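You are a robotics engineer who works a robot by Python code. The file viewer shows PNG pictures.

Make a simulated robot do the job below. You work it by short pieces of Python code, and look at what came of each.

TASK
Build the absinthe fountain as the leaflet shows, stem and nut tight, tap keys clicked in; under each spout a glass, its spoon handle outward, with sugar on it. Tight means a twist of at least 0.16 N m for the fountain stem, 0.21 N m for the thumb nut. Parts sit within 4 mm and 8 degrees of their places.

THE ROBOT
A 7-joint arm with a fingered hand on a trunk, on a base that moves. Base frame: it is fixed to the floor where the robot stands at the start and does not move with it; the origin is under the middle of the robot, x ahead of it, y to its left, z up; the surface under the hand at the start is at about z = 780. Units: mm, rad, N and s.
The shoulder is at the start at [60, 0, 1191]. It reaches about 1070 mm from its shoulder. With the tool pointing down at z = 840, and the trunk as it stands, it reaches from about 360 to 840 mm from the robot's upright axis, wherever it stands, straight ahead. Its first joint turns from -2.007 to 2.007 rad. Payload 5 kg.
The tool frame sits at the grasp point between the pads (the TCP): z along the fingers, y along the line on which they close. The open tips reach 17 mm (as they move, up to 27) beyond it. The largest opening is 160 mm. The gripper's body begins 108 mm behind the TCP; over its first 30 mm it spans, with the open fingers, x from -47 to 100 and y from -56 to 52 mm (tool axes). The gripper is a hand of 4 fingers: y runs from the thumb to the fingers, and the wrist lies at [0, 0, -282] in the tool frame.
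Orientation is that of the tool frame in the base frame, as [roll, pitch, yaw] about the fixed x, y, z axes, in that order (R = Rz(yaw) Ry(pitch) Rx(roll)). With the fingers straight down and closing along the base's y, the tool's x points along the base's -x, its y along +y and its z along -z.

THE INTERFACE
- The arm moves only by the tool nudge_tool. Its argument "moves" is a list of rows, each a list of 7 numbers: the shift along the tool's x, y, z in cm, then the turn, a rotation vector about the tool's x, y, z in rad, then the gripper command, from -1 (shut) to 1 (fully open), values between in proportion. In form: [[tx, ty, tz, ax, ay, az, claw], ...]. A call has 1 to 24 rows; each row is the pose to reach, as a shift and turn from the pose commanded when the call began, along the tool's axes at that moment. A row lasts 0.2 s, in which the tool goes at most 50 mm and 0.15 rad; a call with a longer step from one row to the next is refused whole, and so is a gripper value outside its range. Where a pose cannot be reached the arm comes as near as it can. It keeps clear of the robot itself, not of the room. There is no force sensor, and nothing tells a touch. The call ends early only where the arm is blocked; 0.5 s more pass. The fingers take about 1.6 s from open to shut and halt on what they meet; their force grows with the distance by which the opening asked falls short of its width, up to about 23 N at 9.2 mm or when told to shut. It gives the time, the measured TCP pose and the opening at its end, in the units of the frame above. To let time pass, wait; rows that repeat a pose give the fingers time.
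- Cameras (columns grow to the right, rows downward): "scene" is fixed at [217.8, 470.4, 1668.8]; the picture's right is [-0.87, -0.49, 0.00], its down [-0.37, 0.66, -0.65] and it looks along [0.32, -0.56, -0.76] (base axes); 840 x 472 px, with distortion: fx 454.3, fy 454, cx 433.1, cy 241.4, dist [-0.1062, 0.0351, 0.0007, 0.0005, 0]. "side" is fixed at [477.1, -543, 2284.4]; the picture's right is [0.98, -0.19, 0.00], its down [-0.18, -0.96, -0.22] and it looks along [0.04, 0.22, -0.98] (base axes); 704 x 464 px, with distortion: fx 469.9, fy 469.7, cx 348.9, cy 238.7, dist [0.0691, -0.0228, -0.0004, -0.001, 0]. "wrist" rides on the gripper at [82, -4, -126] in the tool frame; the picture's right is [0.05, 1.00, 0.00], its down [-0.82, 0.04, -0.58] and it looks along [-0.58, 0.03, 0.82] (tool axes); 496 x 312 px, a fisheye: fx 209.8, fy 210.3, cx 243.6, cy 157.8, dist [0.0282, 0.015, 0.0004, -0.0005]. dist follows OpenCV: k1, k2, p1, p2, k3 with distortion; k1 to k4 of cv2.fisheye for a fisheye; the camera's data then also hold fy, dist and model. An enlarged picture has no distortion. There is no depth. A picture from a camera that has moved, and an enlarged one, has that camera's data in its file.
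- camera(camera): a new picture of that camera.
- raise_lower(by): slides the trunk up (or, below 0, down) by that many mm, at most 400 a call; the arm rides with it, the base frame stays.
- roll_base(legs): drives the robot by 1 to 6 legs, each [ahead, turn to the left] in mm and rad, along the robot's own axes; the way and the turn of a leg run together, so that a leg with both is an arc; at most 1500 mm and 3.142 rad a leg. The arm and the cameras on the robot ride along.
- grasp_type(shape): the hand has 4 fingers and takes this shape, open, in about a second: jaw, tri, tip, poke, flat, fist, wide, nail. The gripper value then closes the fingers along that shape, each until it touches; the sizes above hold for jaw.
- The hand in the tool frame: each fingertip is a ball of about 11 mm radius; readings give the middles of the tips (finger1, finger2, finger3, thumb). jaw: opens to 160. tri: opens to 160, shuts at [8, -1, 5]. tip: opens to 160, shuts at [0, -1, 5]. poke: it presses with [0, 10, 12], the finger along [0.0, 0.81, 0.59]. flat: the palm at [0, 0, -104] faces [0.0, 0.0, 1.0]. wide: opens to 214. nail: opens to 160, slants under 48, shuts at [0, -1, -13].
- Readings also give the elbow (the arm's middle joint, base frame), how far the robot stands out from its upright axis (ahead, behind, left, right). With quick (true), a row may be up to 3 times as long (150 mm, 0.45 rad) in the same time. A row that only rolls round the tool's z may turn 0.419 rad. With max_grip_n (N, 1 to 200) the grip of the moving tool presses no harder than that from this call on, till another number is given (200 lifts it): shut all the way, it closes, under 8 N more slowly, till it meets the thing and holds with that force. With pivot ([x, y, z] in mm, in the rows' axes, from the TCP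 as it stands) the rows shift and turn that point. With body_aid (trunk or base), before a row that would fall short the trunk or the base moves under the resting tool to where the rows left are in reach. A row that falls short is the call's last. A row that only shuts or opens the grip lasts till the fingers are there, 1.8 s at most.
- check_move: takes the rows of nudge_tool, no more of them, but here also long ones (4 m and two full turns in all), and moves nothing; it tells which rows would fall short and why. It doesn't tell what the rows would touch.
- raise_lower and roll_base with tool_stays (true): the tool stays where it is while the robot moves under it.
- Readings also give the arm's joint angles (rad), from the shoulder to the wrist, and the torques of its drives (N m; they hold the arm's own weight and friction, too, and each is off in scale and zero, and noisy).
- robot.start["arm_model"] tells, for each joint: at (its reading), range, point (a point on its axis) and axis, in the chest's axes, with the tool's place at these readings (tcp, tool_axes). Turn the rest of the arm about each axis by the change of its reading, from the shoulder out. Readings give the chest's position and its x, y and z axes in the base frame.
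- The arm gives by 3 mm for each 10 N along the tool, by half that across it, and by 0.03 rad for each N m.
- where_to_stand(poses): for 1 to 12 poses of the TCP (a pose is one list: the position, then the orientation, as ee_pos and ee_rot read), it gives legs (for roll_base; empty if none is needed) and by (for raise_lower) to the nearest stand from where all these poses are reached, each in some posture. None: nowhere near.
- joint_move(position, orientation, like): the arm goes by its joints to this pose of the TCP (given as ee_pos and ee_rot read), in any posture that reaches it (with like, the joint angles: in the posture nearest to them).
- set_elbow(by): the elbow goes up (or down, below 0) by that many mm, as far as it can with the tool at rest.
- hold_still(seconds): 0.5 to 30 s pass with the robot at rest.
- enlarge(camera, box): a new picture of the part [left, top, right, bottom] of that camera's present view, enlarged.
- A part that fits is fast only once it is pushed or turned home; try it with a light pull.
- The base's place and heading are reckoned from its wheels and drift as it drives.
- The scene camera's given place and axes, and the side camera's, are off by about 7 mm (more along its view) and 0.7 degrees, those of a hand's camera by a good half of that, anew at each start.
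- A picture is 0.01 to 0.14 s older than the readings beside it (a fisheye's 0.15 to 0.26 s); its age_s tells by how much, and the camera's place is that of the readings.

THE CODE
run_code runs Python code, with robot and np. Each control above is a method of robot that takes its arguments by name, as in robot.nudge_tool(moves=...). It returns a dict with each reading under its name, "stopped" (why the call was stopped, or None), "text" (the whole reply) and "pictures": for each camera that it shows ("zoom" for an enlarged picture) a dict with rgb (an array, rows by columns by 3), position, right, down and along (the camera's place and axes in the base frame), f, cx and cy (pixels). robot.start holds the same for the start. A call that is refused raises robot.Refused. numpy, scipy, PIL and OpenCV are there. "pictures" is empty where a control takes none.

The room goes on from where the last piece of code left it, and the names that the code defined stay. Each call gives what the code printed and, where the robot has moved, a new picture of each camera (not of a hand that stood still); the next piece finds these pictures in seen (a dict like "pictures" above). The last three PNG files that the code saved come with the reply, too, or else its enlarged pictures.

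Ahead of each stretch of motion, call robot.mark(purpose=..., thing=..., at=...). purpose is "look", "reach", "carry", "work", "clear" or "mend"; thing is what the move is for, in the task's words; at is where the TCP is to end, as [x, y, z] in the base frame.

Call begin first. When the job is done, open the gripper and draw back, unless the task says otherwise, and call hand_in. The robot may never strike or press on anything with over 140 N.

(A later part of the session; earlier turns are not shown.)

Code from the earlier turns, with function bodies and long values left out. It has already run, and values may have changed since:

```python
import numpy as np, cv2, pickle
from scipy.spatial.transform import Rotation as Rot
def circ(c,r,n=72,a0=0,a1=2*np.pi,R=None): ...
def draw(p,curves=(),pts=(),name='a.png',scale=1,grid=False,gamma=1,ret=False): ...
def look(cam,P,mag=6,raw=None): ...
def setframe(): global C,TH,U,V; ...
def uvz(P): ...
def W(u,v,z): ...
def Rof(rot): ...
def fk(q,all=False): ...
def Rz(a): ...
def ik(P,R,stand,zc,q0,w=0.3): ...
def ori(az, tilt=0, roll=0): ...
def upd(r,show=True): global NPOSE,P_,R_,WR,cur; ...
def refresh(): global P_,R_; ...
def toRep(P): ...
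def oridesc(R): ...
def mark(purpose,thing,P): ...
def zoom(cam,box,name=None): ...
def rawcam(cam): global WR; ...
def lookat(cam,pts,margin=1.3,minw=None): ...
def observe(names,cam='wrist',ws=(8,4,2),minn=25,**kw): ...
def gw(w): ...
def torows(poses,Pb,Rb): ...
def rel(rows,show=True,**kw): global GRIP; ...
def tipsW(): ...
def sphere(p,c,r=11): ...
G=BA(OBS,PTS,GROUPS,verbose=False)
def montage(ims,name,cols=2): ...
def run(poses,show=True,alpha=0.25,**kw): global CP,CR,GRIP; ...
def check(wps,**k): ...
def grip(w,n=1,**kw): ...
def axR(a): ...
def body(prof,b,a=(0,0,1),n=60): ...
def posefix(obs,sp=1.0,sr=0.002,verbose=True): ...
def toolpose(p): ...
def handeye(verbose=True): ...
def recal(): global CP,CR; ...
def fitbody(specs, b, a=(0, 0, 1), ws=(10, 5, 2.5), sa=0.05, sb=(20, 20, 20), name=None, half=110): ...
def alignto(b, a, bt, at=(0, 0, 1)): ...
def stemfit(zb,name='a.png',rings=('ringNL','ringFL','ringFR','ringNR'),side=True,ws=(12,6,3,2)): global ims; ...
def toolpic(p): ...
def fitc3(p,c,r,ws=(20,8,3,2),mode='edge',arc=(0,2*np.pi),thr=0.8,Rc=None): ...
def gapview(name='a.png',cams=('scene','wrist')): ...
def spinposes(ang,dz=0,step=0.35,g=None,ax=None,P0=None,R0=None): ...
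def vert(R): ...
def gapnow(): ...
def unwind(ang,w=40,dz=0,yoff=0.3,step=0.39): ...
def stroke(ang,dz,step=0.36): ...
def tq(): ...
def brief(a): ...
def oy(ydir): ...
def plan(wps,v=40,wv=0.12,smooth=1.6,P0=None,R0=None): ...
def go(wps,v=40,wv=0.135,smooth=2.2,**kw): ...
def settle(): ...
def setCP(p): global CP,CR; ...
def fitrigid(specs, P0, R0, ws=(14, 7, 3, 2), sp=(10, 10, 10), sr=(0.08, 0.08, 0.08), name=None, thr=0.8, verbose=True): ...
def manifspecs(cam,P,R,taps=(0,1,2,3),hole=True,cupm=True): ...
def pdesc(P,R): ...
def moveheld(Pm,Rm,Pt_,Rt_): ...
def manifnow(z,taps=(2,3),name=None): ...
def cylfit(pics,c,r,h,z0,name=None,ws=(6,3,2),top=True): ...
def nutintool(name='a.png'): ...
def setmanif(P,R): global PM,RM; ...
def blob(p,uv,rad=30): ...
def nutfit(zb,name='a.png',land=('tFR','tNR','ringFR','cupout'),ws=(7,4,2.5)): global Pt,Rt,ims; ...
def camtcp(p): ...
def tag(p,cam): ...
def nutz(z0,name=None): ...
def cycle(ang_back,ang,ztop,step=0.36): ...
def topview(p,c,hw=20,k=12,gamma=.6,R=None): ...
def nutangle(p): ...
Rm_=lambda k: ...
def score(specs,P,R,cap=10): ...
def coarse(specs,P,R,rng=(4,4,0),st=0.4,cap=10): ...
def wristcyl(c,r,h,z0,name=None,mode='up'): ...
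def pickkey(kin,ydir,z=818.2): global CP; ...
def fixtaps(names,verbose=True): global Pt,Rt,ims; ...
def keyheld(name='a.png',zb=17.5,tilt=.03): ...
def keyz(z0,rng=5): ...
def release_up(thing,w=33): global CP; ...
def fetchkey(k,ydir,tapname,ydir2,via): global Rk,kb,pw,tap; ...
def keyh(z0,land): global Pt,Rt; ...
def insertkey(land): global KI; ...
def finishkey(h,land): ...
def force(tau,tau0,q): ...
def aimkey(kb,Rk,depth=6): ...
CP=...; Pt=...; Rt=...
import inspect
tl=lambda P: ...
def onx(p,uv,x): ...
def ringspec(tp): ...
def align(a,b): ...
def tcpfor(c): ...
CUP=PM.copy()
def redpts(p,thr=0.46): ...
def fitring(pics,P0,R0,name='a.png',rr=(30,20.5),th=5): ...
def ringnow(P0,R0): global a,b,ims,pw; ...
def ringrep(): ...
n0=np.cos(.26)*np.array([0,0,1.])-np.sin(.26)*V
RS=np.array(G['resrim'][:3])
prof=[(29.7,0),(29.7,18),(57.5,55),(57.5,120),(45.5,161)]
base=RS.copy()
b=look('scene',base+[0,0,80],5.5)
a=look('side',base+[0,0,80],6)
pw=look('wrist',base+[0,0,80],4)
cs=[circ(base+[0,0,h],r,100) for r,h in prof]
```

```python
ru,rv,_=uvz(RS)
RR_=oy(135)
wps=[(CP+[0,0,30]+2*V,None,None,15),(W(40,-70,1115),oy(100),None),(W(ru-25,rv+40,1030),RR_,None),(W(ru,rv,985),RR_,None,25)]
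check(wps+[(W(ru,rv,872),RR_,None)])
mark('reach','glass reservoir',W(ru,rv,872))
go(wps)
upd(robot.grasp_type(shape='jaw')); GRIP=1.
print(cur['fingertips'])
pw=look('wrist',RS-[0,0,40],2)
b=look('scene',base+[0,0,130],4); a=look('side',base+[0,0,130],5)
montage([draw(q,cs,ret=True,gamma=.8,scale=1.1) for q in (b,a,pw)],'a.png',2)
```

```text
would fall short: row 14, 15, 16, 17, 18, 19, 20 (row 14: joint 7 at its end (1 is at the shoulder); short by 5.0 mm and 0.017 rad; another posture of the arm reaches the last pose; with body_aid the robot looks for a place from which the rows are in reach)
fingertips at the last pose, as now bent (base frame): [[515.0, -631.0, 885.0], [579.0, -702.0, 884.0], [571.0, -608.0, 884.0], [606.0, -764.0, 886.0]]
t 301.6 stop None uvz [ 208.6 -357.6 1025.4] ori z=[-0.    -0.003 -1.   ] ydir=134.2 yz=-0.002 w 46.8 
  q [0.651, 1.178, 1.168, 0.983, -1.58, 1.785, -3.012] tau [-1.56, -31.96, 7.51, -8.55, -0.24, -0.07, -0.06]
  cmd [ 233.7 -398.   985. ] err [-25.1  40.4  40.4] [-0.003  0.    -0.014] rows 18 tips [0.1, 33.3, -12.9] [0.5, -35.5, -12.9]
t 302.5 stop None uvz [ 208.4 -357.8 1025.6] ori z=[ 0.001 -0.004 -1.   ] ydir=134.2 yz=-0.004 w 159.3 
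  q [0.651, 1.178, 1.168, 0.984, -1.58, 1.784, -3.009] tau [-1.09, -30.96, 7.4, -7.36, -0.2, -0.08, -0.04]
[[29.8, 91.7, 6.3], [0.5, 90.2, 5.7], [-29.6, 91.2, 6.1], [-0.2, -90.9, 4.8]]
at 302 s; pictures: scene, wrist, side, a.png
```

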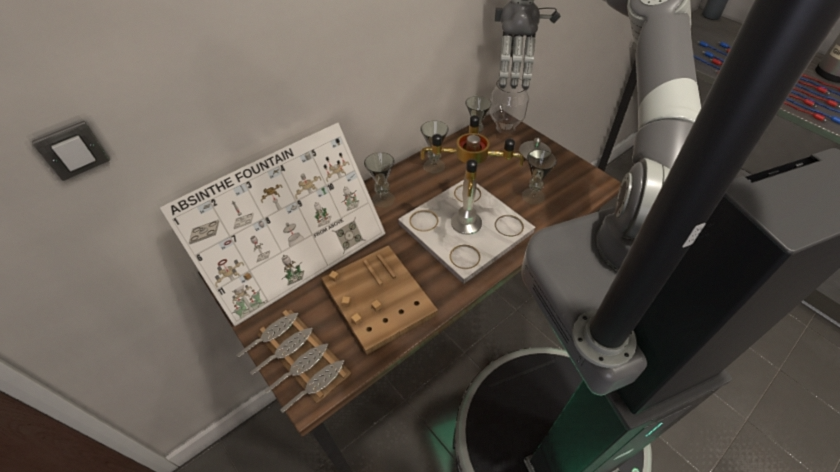

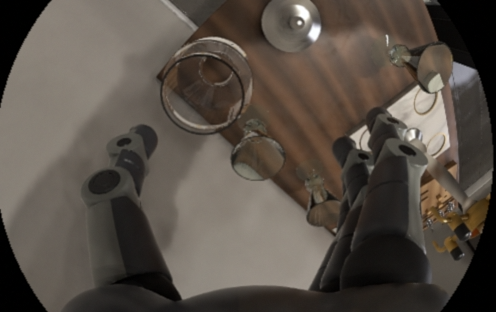

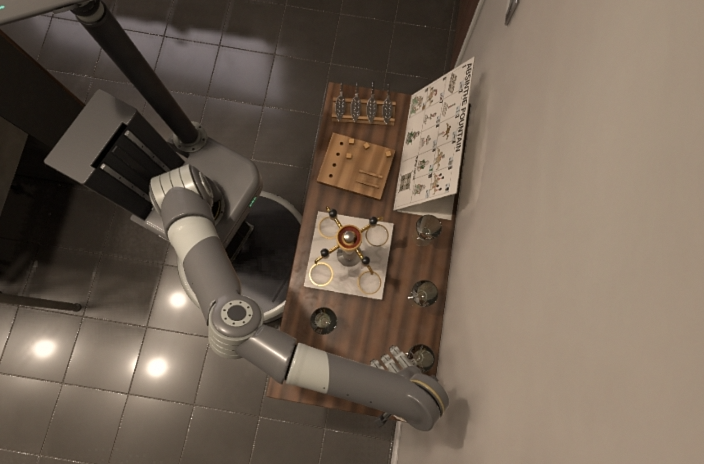

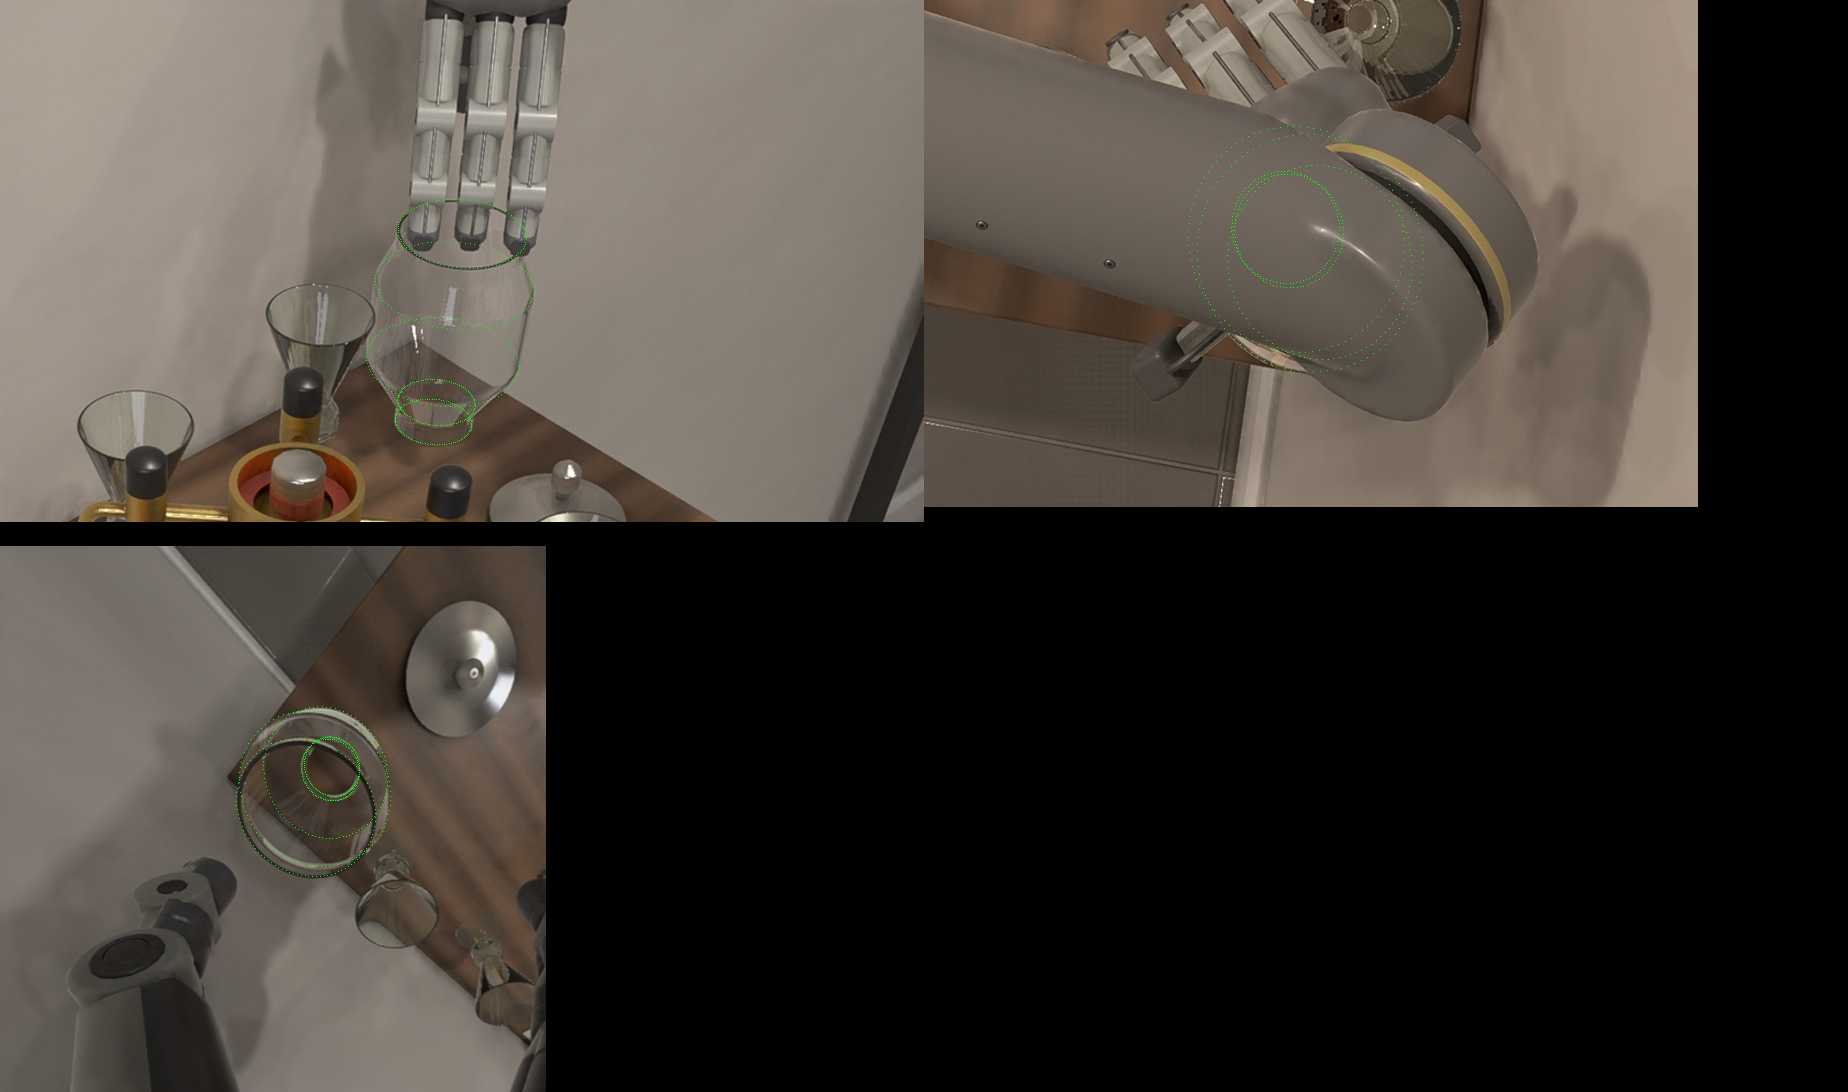

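```python
CP,CR=P_.copy(),R_.copy()
def okw(wps,**k):
    ps=plan(wps,P0=CP,R0=CR,**k); idx=np.unique(np.linspace(0,len(ps)-1,min(len(ps),24)).round().astype(int))
    r=robot.check_move(moves=torows([ps[i] for i in idx],CP,CR)); return r['text'].startswith('every'),r['text'].split('\n')[0]
_run=run
def run(poses,**kw):
    global CP,CR
    r=_run(poses,**kw)
    if np.linalg.norm(P_-poses[-1][0])>9: print('!!! FELL SHORT',r['text'][:300]); CP,CR=P_.copy(),R_.copy()
    return r
def cgo(wps,**kw):
    ok,t=okw(wps,**{k:kw[k] for k in ('v','wv') if k in kw})
    if not ok: raise RuntimeError(t)
    return go(wps,**kw)
print(uvz(G['gC'][:3]),G['gC'][3],robot.start['arm_model'] if False else '')
def lean(R,ax,ay): return R@Rot.from_rotvec(np.radians([ax,ay,0])).as_matrix()
for ax,ay in ((0,0),(8,0),(-8,0),(0,8),(0,-8)):
    best=None
    for yd in range(140,110,-2):
        R=lean(oy(yd),ax,ay); ok,t=okw([(W(ru,rv,985)-0*R[:,2],R,None),(W(ru,rv,872),R,None)])
        if ok: best=yd; break
    print(ax,ay,best,oridesc(R))
```

```text
[ 254.051 -280.334  914.541] 37.789103303635045 
0 0 126 z=[ 0.  0. -1.] ydir=126.0 yz=0.000
8 0 140 z=[ 0.107 -0.089 -0.99 ] ydir=140.0 yz=-0.139
-8 0 None z=[-0.052  0.129 -0.99 ] ydir=112.0 yz=0.139
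0 8 116 z=[-0.125 -0.061 -0.99 ] ydir=116.0 yz=0.000
0 -8 128 z=[ 0.11   0.086 -0.99 ] ydir=128.0 yz=0.000
at 302 s; pictures: scene, wrist, side
```

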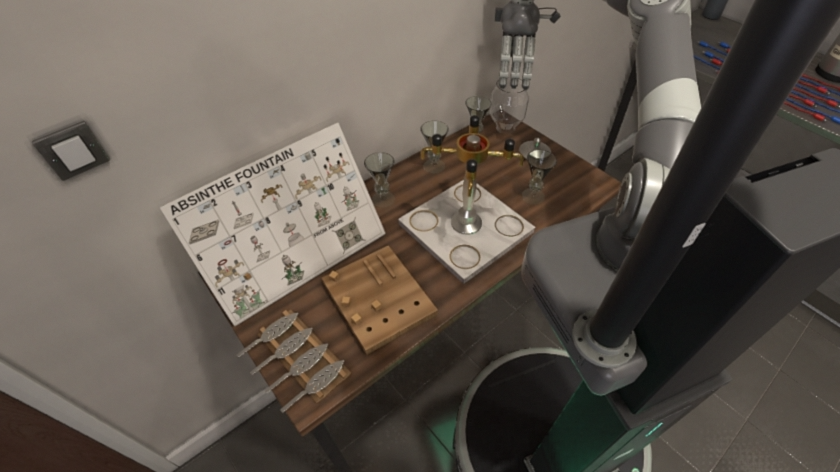

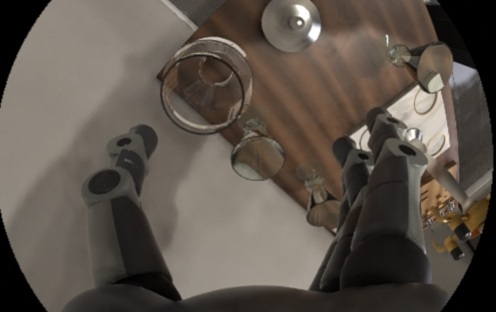

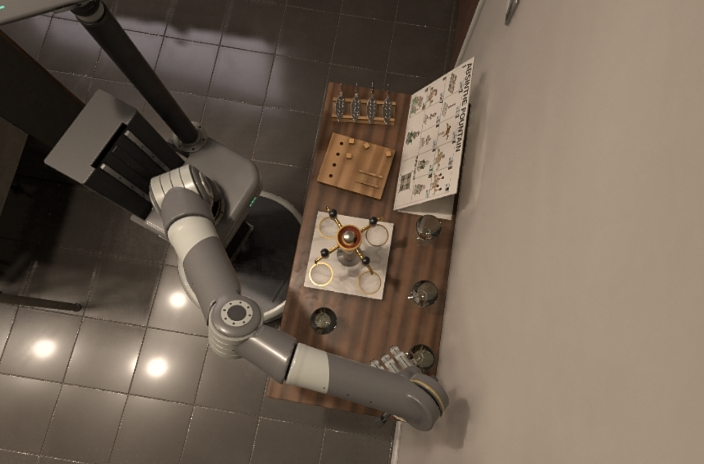

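```python
c=look('wrist',P_+R_@[10,-80,-50],2.2); d=look('wrist',P_+R_@[30,80,-50],2.2)
tc=toolpic(c); td_=toolpic(d)
R6=lean(oy(134),6,0)
def toolcurves(R,depth,prof):
    # reservoir circles in the tool frame for a grasp with TCP 'depth' above its base
    return [ (R.T@(circ(np.array([0,0,h-depth]),r,80)).T).T for r,h in prof]
montage([draw(q,toolcurves(R6,92,prof[3:]),ret=True,gamma=.6,grid=True,scale=1.8) for q in (tc,td_)],'a.png',2)
```

```text
at 302 s; pictures: a.png
```

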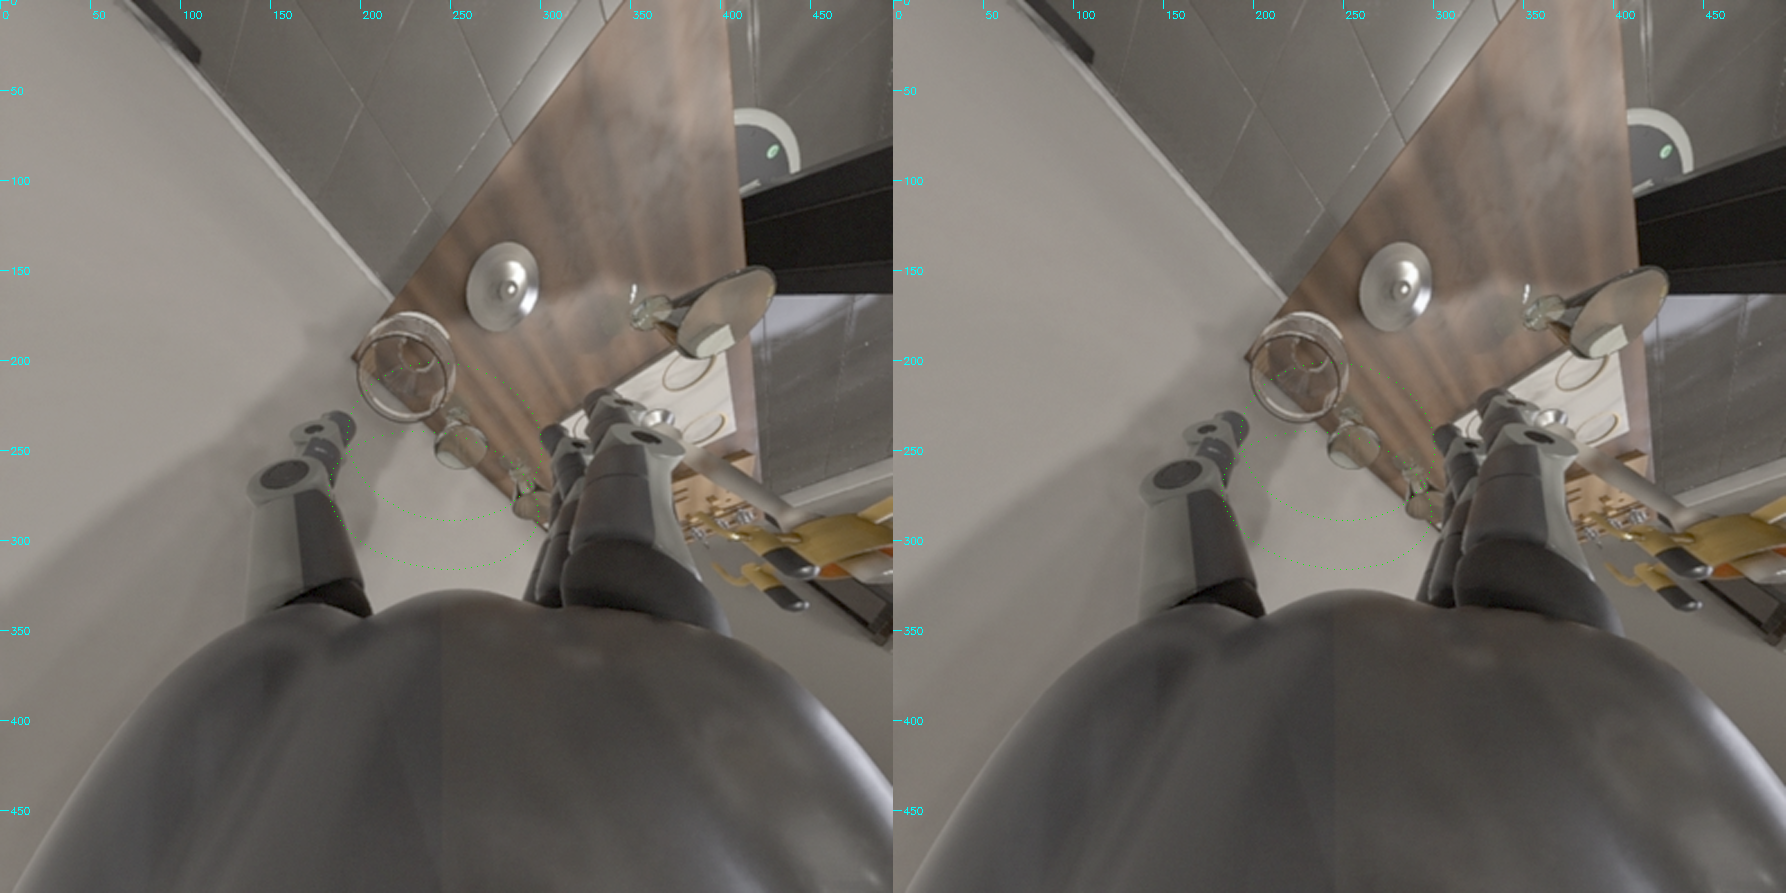

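```python
print([onx(tc,uv,0) for uv in ((197,235),(191,250),(183,265),(185,275),(192,300),(201,325))])
print([onx(tc,uv,0) for uv in ((301,245),(308,260),(305,275),(300,300),(298,325))])
print('PIP',onx(tc,(157,263),17),'DIP',onx(tc,(174,238),14.7))
for ax,dep in ((6,92),(6,108),(4,108)):
    R=lean(oy(134),ax,0); q=toolcurves(R,dep,[(46.5,161),(57.5,120)])
    print(ax,dep,[ (c[c[:,1].argmin()].round(1),c[c[:,1].argmax()].round(1)) for c in q])
    print(okw([(W(ru,rv,985),R,None),(W(ru,rv,780.5+dep),R,None),(W(ru,rv,1040),R,None)]))
```

```text
[array([  0. , -69.1,  14. ]), array([  0. , -63.8, -20.6]), array([  0. , -62. , -44.8]), array([  0. , -54.9, -57. ]), array([ -0. , -40.2, -79.8]), array([  0. , -28.7, -95.7])]
[array([ 0. , 70.5, -0.7]), array([  0. ,  66.6, -30.7]), array([  0. ,  54. , -52.7]), array([  0. ,  39.5, -77.9]), array([  0. ,  31.7, -94.9])]
PIP [ 17.  -69.7 -60.9] DIP [ 14.7 -78.3 -20.1]
6 92 [(array([  0.8, -53.5, -63.8]), array([ -0.8,  39. , -73.5])), (array([  1. , -60.1, -21.8]), array([ -1. ,  54.2, -33.9]))]
(False, 'would fall short: row 10, 11 (row 10: joint 7 at its end (1 is at the shoulder); short by 7.0 mm and 0.0 rad; another posture of the arm reaches the last pose; with body_aid the robot looks for a place from which the rows are in reach)')
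6 108 [(array([  0.8, -51.8, -47.8]), array([ -0.8,  40.7, -57.6])), (array([  1. , -58.4,  -5.9]), array([ -1. ,  55.9, -17.9]))]
(False, 'would fall short: row 9, 10 (row 9: joint 7 at its end (1 is at the shoulder); short by 5.0 mm and 0.0 rad; another posture of the arm reaches the last pose; with body_aid the robot looks for a place from which the rows are in reach)')
4 108 [(array([  0.8, -50.1, -49.6]), array([ -0.8,  42.7, -56.1])), (array([  1. , -58.2,  -8. ]), array([ -1. ,  56.5, -16. ]))]
(False, 'would fall short: row 8, 9, 10 (row 8: joint 7 at its end (1 is at the shoulder); short by 24.0 mm and 0.0 rad; another posture of the arm reaches the last pose; with body_aid the robot looks for a place from which the rows are in reach)')
at 302 s; pictures: scene, wrist, side
```

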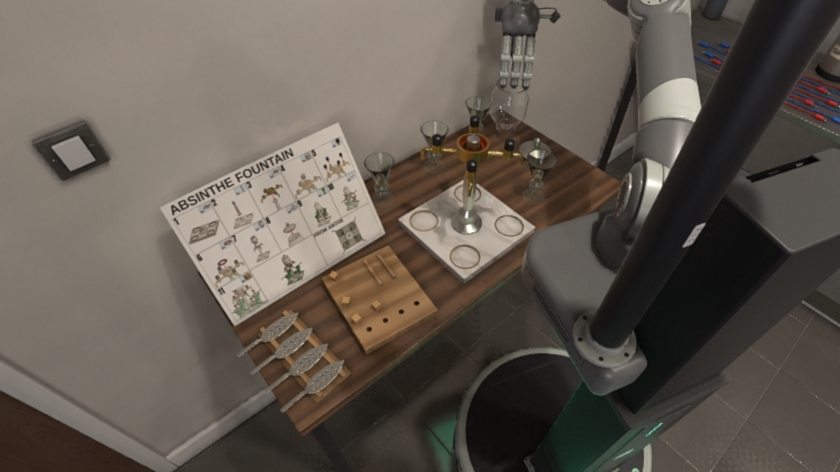

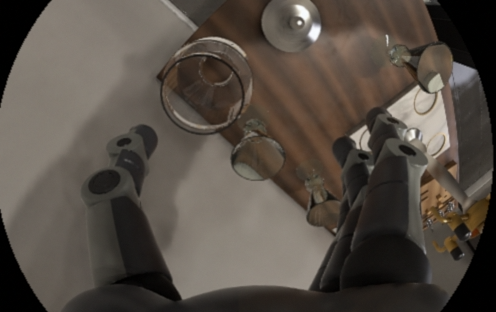

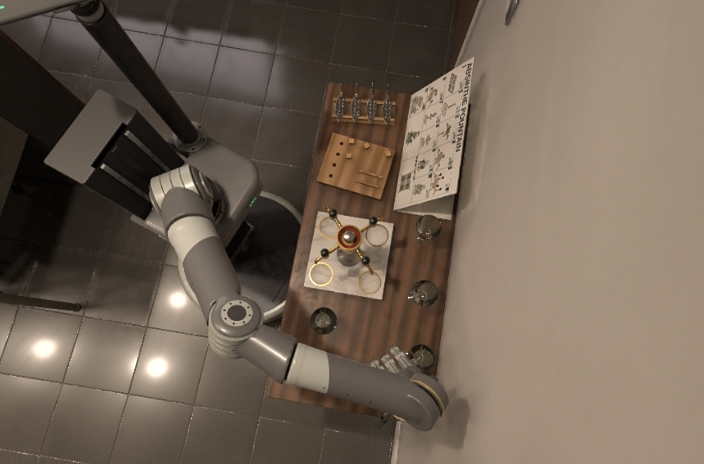

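```python
R4=lean(oy(130),4,0); dep=112
Rc_=lean(oy(110),4,0)
app=[(W(ru-2,rv+3,985),R4,150),(W(ru,rv,950),R4,148,25),(W(ru,rv,780.5+dep),R4,146,14)]
car=[(W(ru,rv,945),R4,None,14),(W(ru-15,rv+10,1060),lean(oy(120),4,0),None,35),(W(60,-110,1205),Rc_,None),(W(0.8,-0.3,1200),Rc_,None,25),(W(0.8,-0.3,1175),Rc_,None,10)]
print(okw(app)); print(okw(app+car))
```

```text
(True, 'every row is in reach')
(True, 'every row is in reach')
at 302 s; pictures: scene, wrist, side
```

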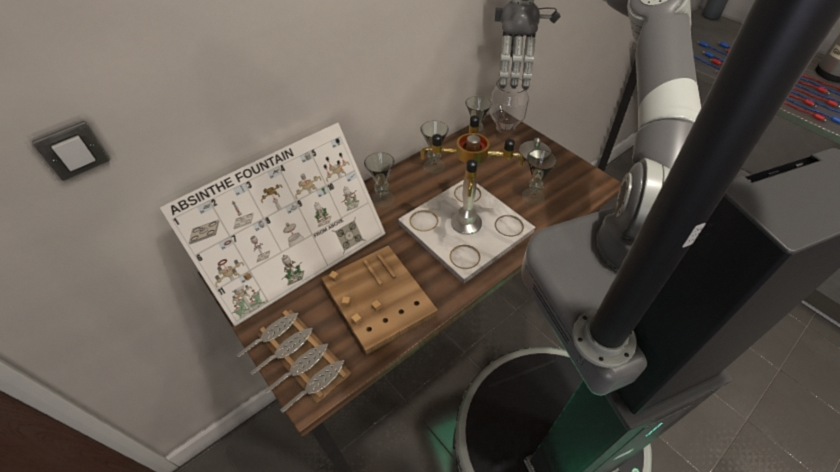

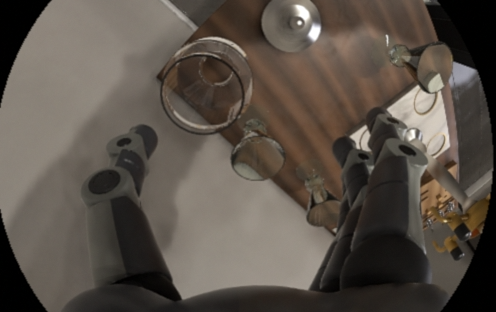

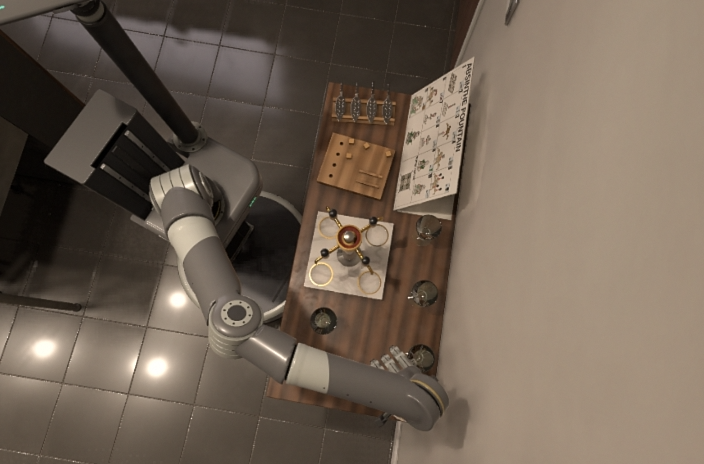

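```python
Pg_=W(ru,rv,780.5+dep)+R4@[0,1,0]
mark('reach','glass reservoir',Pg_)
cgo([(Pg_+[0,0,92],R4,152),(Pg_+[0,0,62],R4,148,20)],alpha=0.6)
settle()
ims=[]; o=observe(['resrim','gC','lid'],ws=(14,7,2.5),minn=25)
pw=look('wrist',RS,2.5)
b=look('scene',base+[0,0,130],4)
print((R_.T@(RS-P_)).round(1))
montage([draw(q,cs,ret=True,gamma=.8,scale=1.1) for q in (b,pw)],'a.png',2)
```

```text
t 304.2 stop None uvz [ 232.8 -396.8  953.7] ori z=[ 0.048 -0.052 -0.998] ydir=130.2 yz=-0.071 w 149.9 
  q [0.62, 1.318, 1.154, 0.887, -1.644, 1.639, -2.918] tau [-1.16, -33.6, 7.41, -6.36, -0.28, -0.3, -0.03]
  cmd [ 233.1 -397.2  954.4] err [-0.3  0.5 -0.7] [ 0.001 -0.003  0.003] rows 6 tips [0.2, 84.0, 7.6] [0.9, -84.5, 5.7]
resrim wrist d [2.3 2. ] dr -0.86 87 0.16
gC wrist d [1.9 3.2] dr 1.01 53 0.43
lid wrist d [1.4 2.8] dr 0.14 85 0.27
[ 0.2 -0.5 12.8]
at 305 s; pictures: scene, wrist, side, a.png
```

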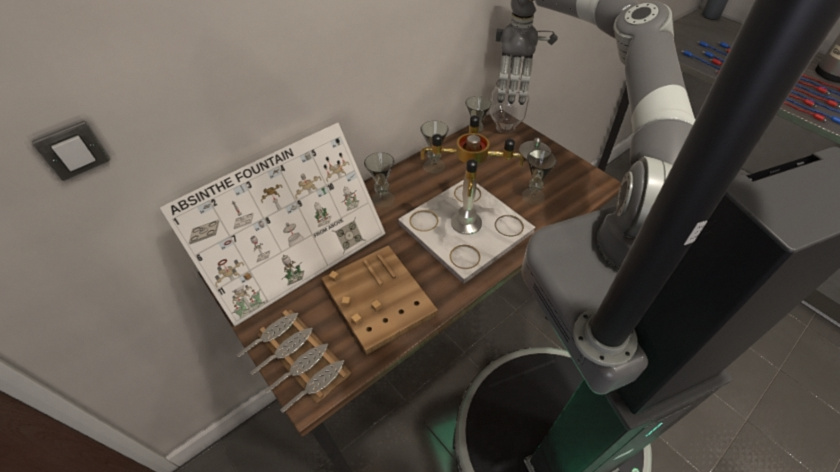

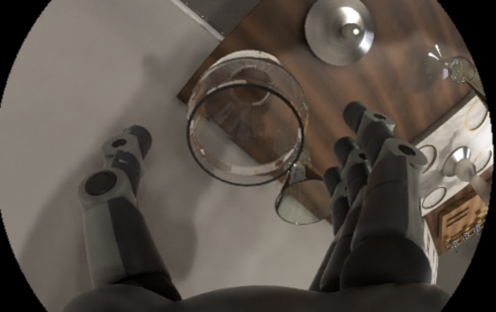

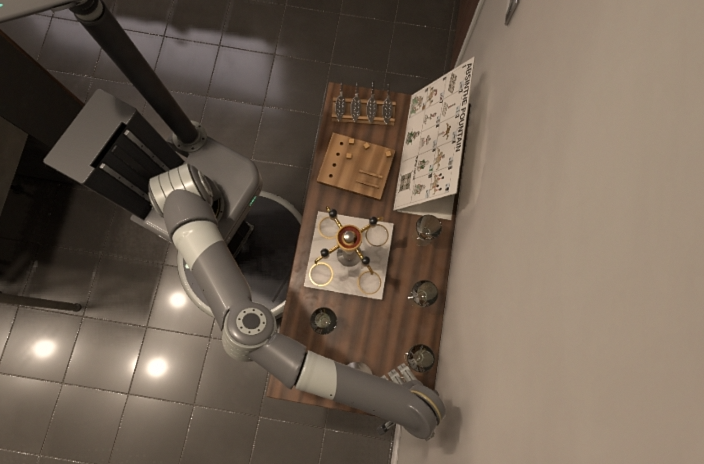

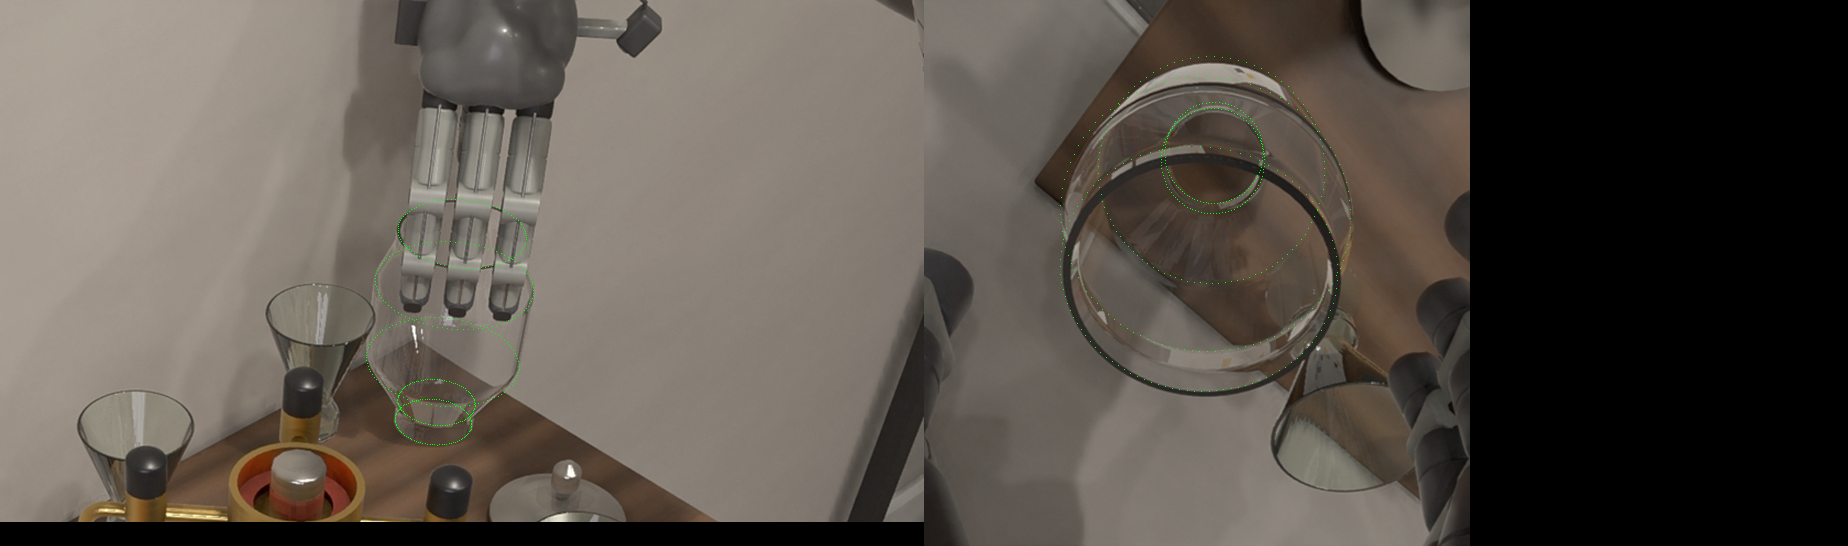

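```python
posefix([x for x in o if x[0] in('lid','resrim','gC')],sp=2,sr=.003); Pt,Rt=toolpose(o[0][1]['p']); print(uvz(Pt).round(1),uvz(P_).round(1),(Rt.T@(RS-Pt)).round(1),(Rt.T@(np.array(G['gC'][:3])-Pt)).round(1))
d0=CP-Pt; d0[2]=0; d0=np.clip(d0,-3,3); print(d0)
cgo([(Pg_+d0+[0,0,40],R4,146,14),(Pg_+d0,R4,140,14)],alpha=0.3)
settle()
pw=look('wrist',RS-[0,0,40],2.5)
b=look('scene',base+[0,0,130],5)
montage([draw(q,cs,ret=True,gamma=.8,scale=1.1) for q in (b,pw)],'a.png',2)
```

```text
posefix p187 [  2.4  -2.6  -3.7  -1.2 -18.9   0.4] rms 1.51
[ 230.8 -400.7  955.5] [ 233.  -396.8  953.4] [-3.9  1.5 14.8] [-94.5  81.1  34.7]
[3.    2.758 0.   ]
t 306.4 stop None uvz [ 234.6 -393.5  892.6] ori z=[ 0.048 -0.052 -0.998] ydir=129.7 yz=-0.071 w 141.0 
  q [0.609, 1.393, 1.133, 0.887, -1.651, 1.553, -2.855] tau [-0.61, -33.15, 7.21, -6.55, -0.26, -0.13, 0.04]
  cmd [ 234.9 -393.6  892.4] err [-0.4  0.1  0.2] [ 0.002 -0.004 -0.006] rows 7 tips [0.1, 80.8, 6.7] [-0.4, -82.2, 4.5]
at 307 s; pictures: scene, wrist, side, a.png
```

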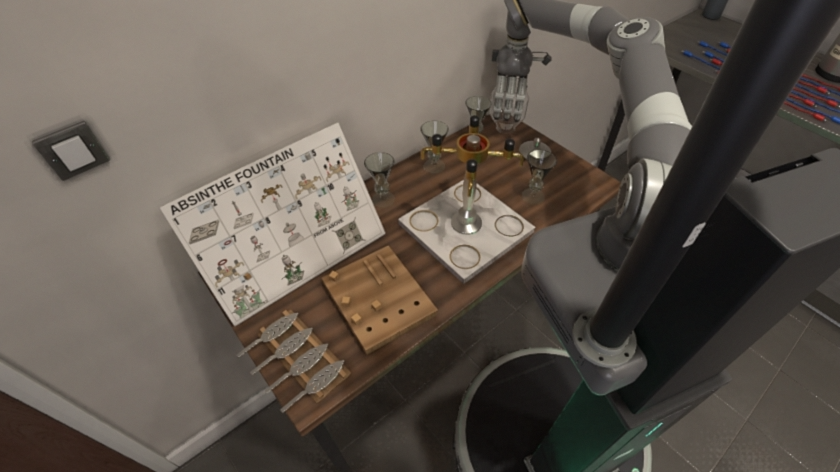

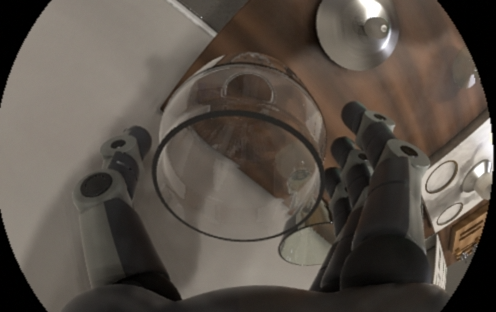

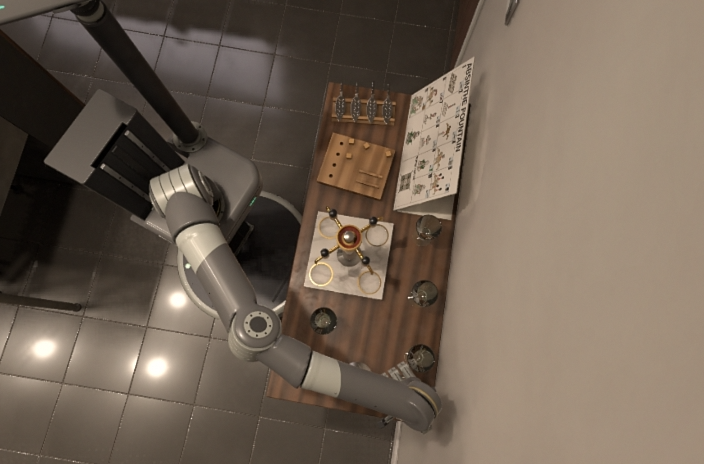

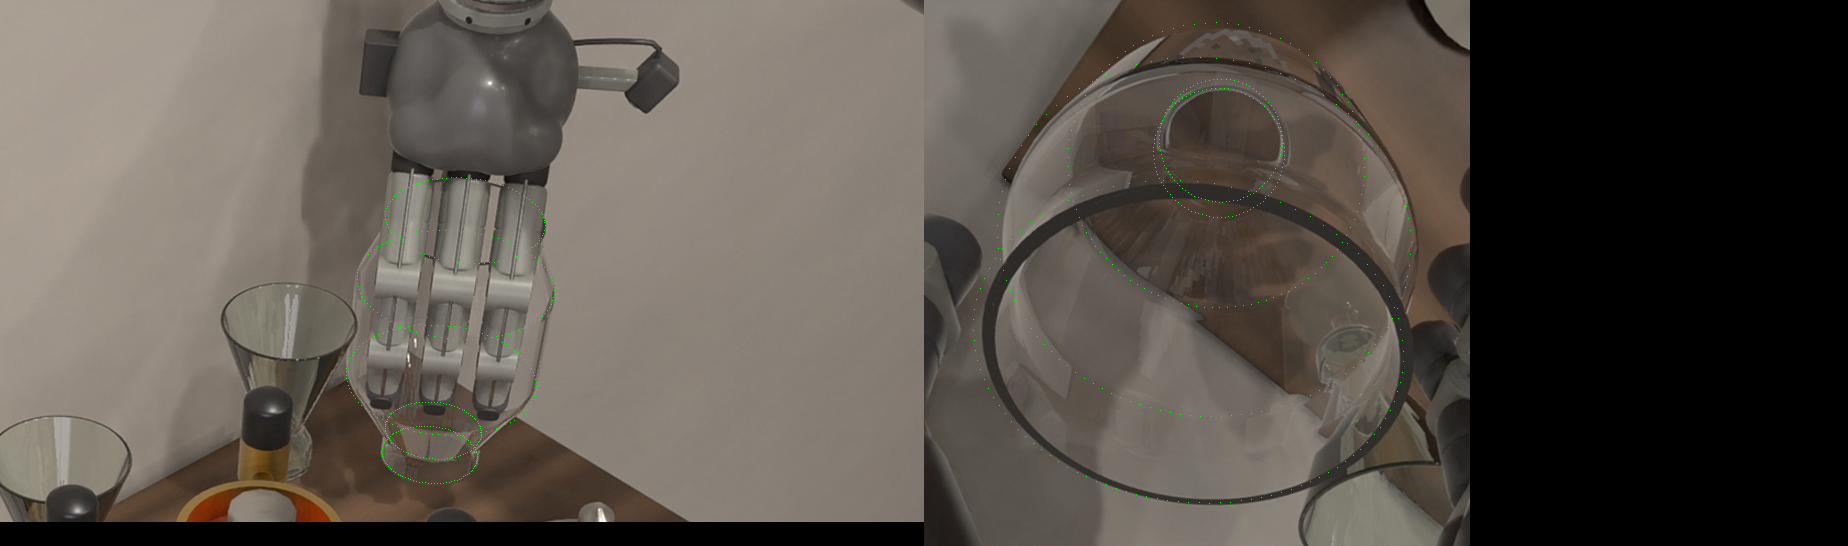

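```python
tp=toolpic(pw)
Rv=R_.T@np.eye(3)
Pq,Rq=fitrigid([(tp,(0,0,0),44.83,'dark')],R_.T@(RS-P_),Rv,ws=(20,12,8,6),sp=(10,10,10),sr=(.003,.003,.003),name='a.png'); print(Pq.round(1),'expected',(R_.T@(RS-P_)).round(1))
ax_=Rq[:,2]; print('axis at tips',(Pq+ax_*(5-Pq[2])/ax_[2]).round(1))
```

```text
inliers to:31/47
[  2.3  -3.9 -46.5] expected [  3.2  -6.4 -47.5]
axis at tips [ 0.4 -0.2  5. ]
at 307 s; pictures: a.png
```

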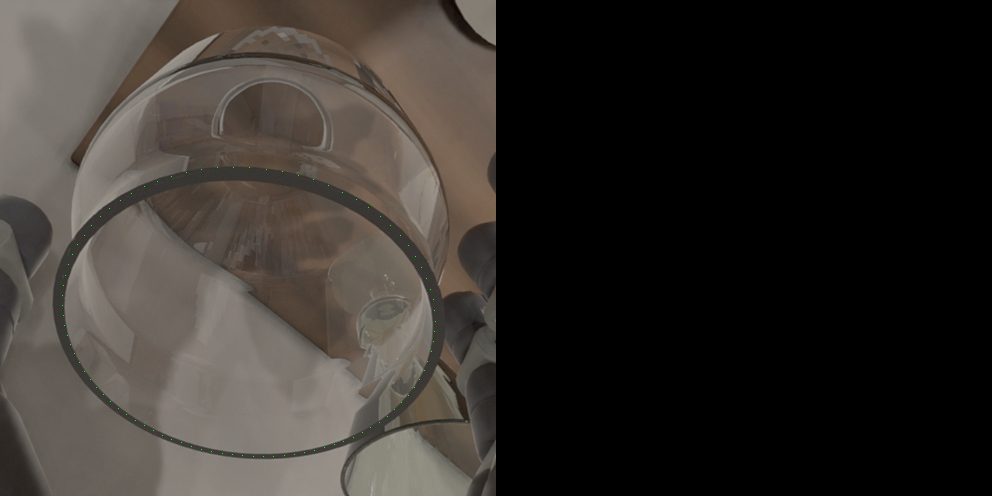

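```python
tau0=np.array(cur['joint torques'])
run([(CP,CR,gw(90))],alpha=0,max_grip_n=16)
mark('carry','glass reservoir',W(0.8,-0.3,1155))
cgo([(CP+[0,0,50],None,None,12)])
settle(); print(cur['width'],cur['fingertips'])
pw=look('wrist',P_+[0,0,10],2.3); tp=toolpic(pw)
b=look('scene',base+[0,0,130],5)
dz=P_[2]-892.6
cs2=[c+[0,0,dz] for c in cs]
montage([draw(q,cs2,ret=True,gamma=.8,scale=1.1) for q in (b,pw)],'a.png',2)
```

```text
t 308.2 stop None uvz [ 234.3 -393.5  892.7] ori z=[ 0.048 -0.052 -0.998] ydir=129.7 yz=-0.071 w 102.9 
  q [0.609, 1.393, 1.134, 0.888, -1.653, 1.552, -2.854] tau [-2.12, -33.36, 7.36, -7.21, -0.35, -0.33, -0.15]
  cmd [ 234.8 -393.6  892.5] err [-0.6  0.1  0.2] [ 0.001 -0.003 -0.004] rows 1 tips [0.1, 64.5, 6.2] [-0.5, -68.4, 4.9]
t 310.1 stop None uvz [ 234.6 -395.3  942.8] ori z=[ 0.048 -0.052 -0.998] ydir=129.7 yz=-0.071 w 99.9 
  q [0.607, 1.318, 1.122, 0.881, -1.611, 1.613, -2.899] tau [-1.62, -35.46, 7.63, -8.27, -0.24, -0.19, -0.18]
  cmd [ 234.8 -393.6  942.5] err [-0.3 -1.8  0.3] [ 0.001 -0.003 -0.004] rows 7 tips [0.1, 63.7, 6.9] [0.4, -66.7, 3.9]
99.9 [[29.2, 58.0, 6.5], [0.1, 63.7, 6.9], [-30.0, 56.2, 7.2], [0.4, -66.7, 3.9]]
at 311 s; pictures: scene, wrist, side, a.png
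```

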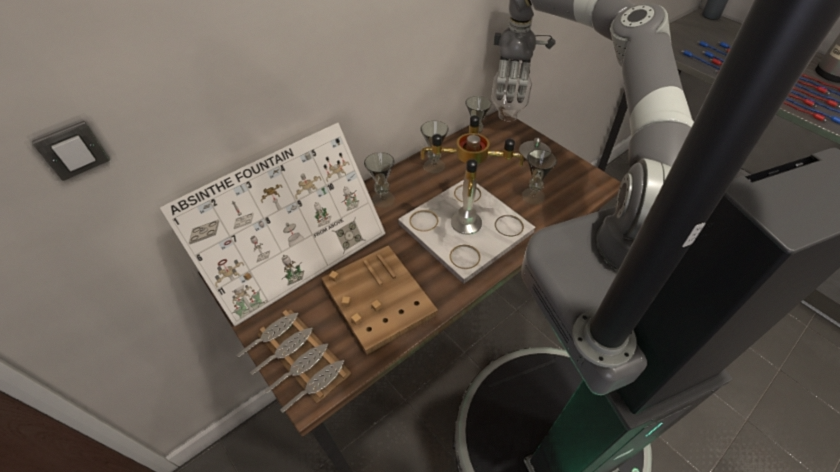

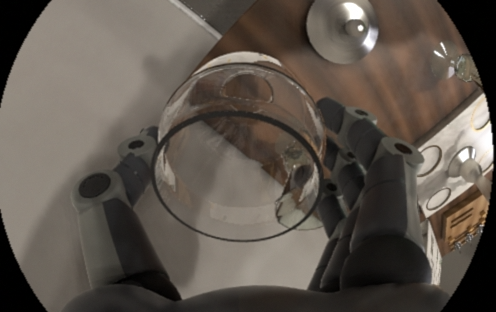

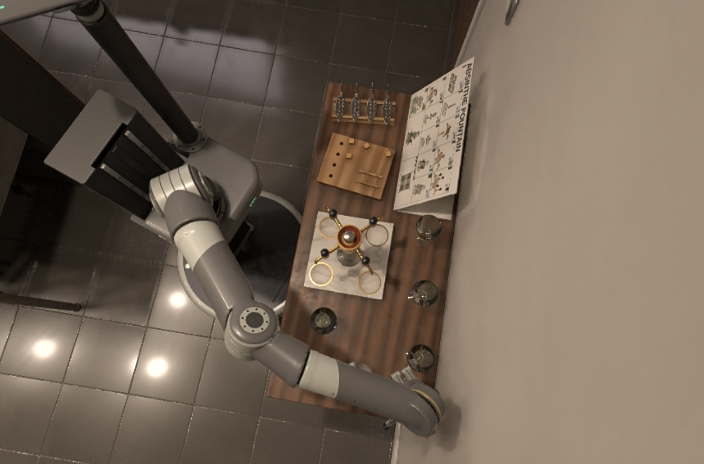

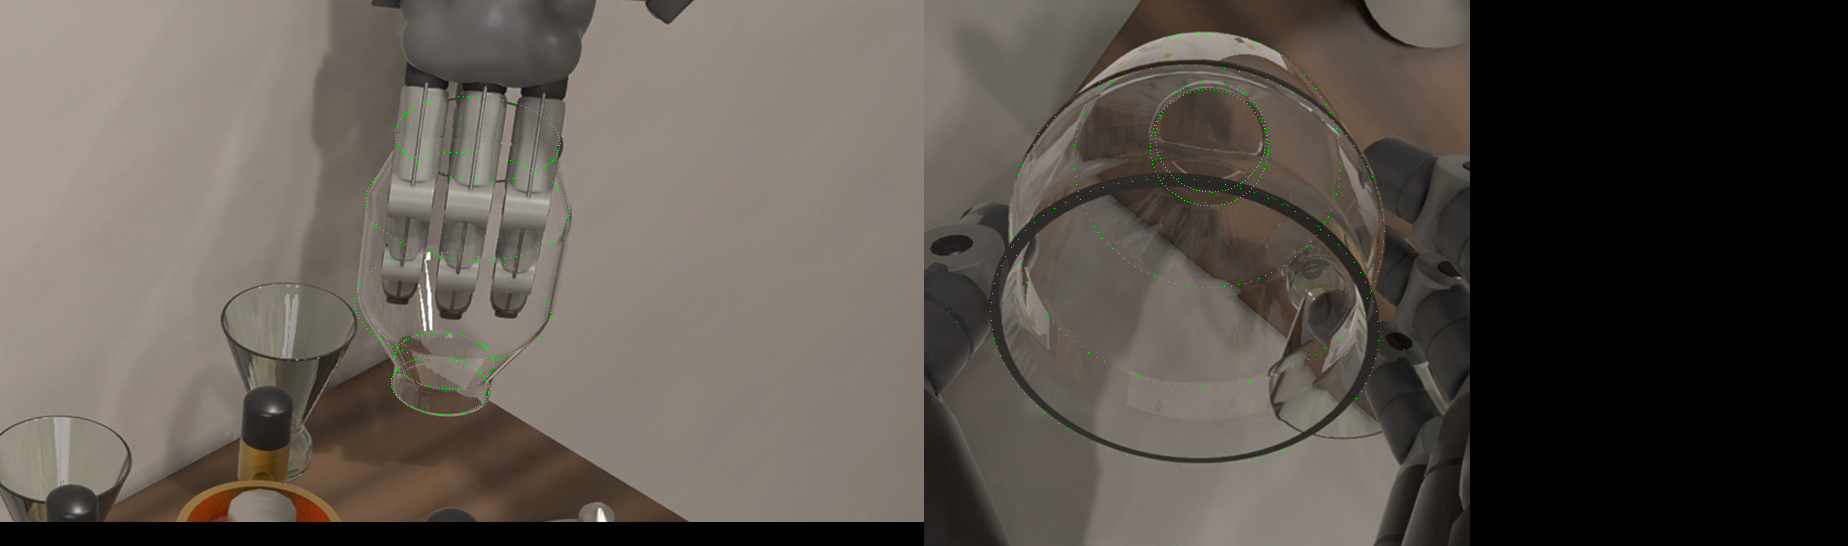

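```python
Rc_=lean(oy(110),4,0)
car=[(W(ru-6,rv+2,1040),lean(oy(124),4,0),None,30),(W(150,-265,1185),lean(oy(116),4,0),None),(W(35,-65,1212),Rc_,None),(W(0.8,0.5,1206),Rc_,None,22),(W(0.8,0.5,1192),Rc_,None,8)]
cgo(car)
settle()
bot=W(0.84,-0.29,P_[2]-112)
b=look('scene',bot+[0,0,-5],12); b2=look('scene',bot+[0,0,80],4.5); a=look('side',bot+[0,0,60],7); pw=look('wrist',bot,3.5)
cs=[circ(bot+[0,0,h],r,100) for r,h in prof]
montage([draw(q,cs+[circ(CUP,31,100)],ret=True,gamma=.8,scale=1.1) for q in (b,b2,a,pw)],'a.png',2)
```

```text
t 315.3 stop None uvz [   1.5    0.2 1190.8] ori z=[ 0.02  -0.064 -0.998] ydir=110.1 yz=-0.068 w 99.5 
  q [1.005, 0.698, 1.871, 1.983, -1.276, 1.765, -1.745] tau [-1.04, -9.69, 7.18, -12.0, -0.2, -0.11, -0.06]
  cmd [   0.8    0.5 1192. ] err [ 0.7 -0.3 -1.2] [0.001 0.004 0.001] rows 22 tips [0.1, 63.7, 6.9] [0.4, -66.7, 3.9]
at 316 s; pictures: scene, wrist, side, a.png
```

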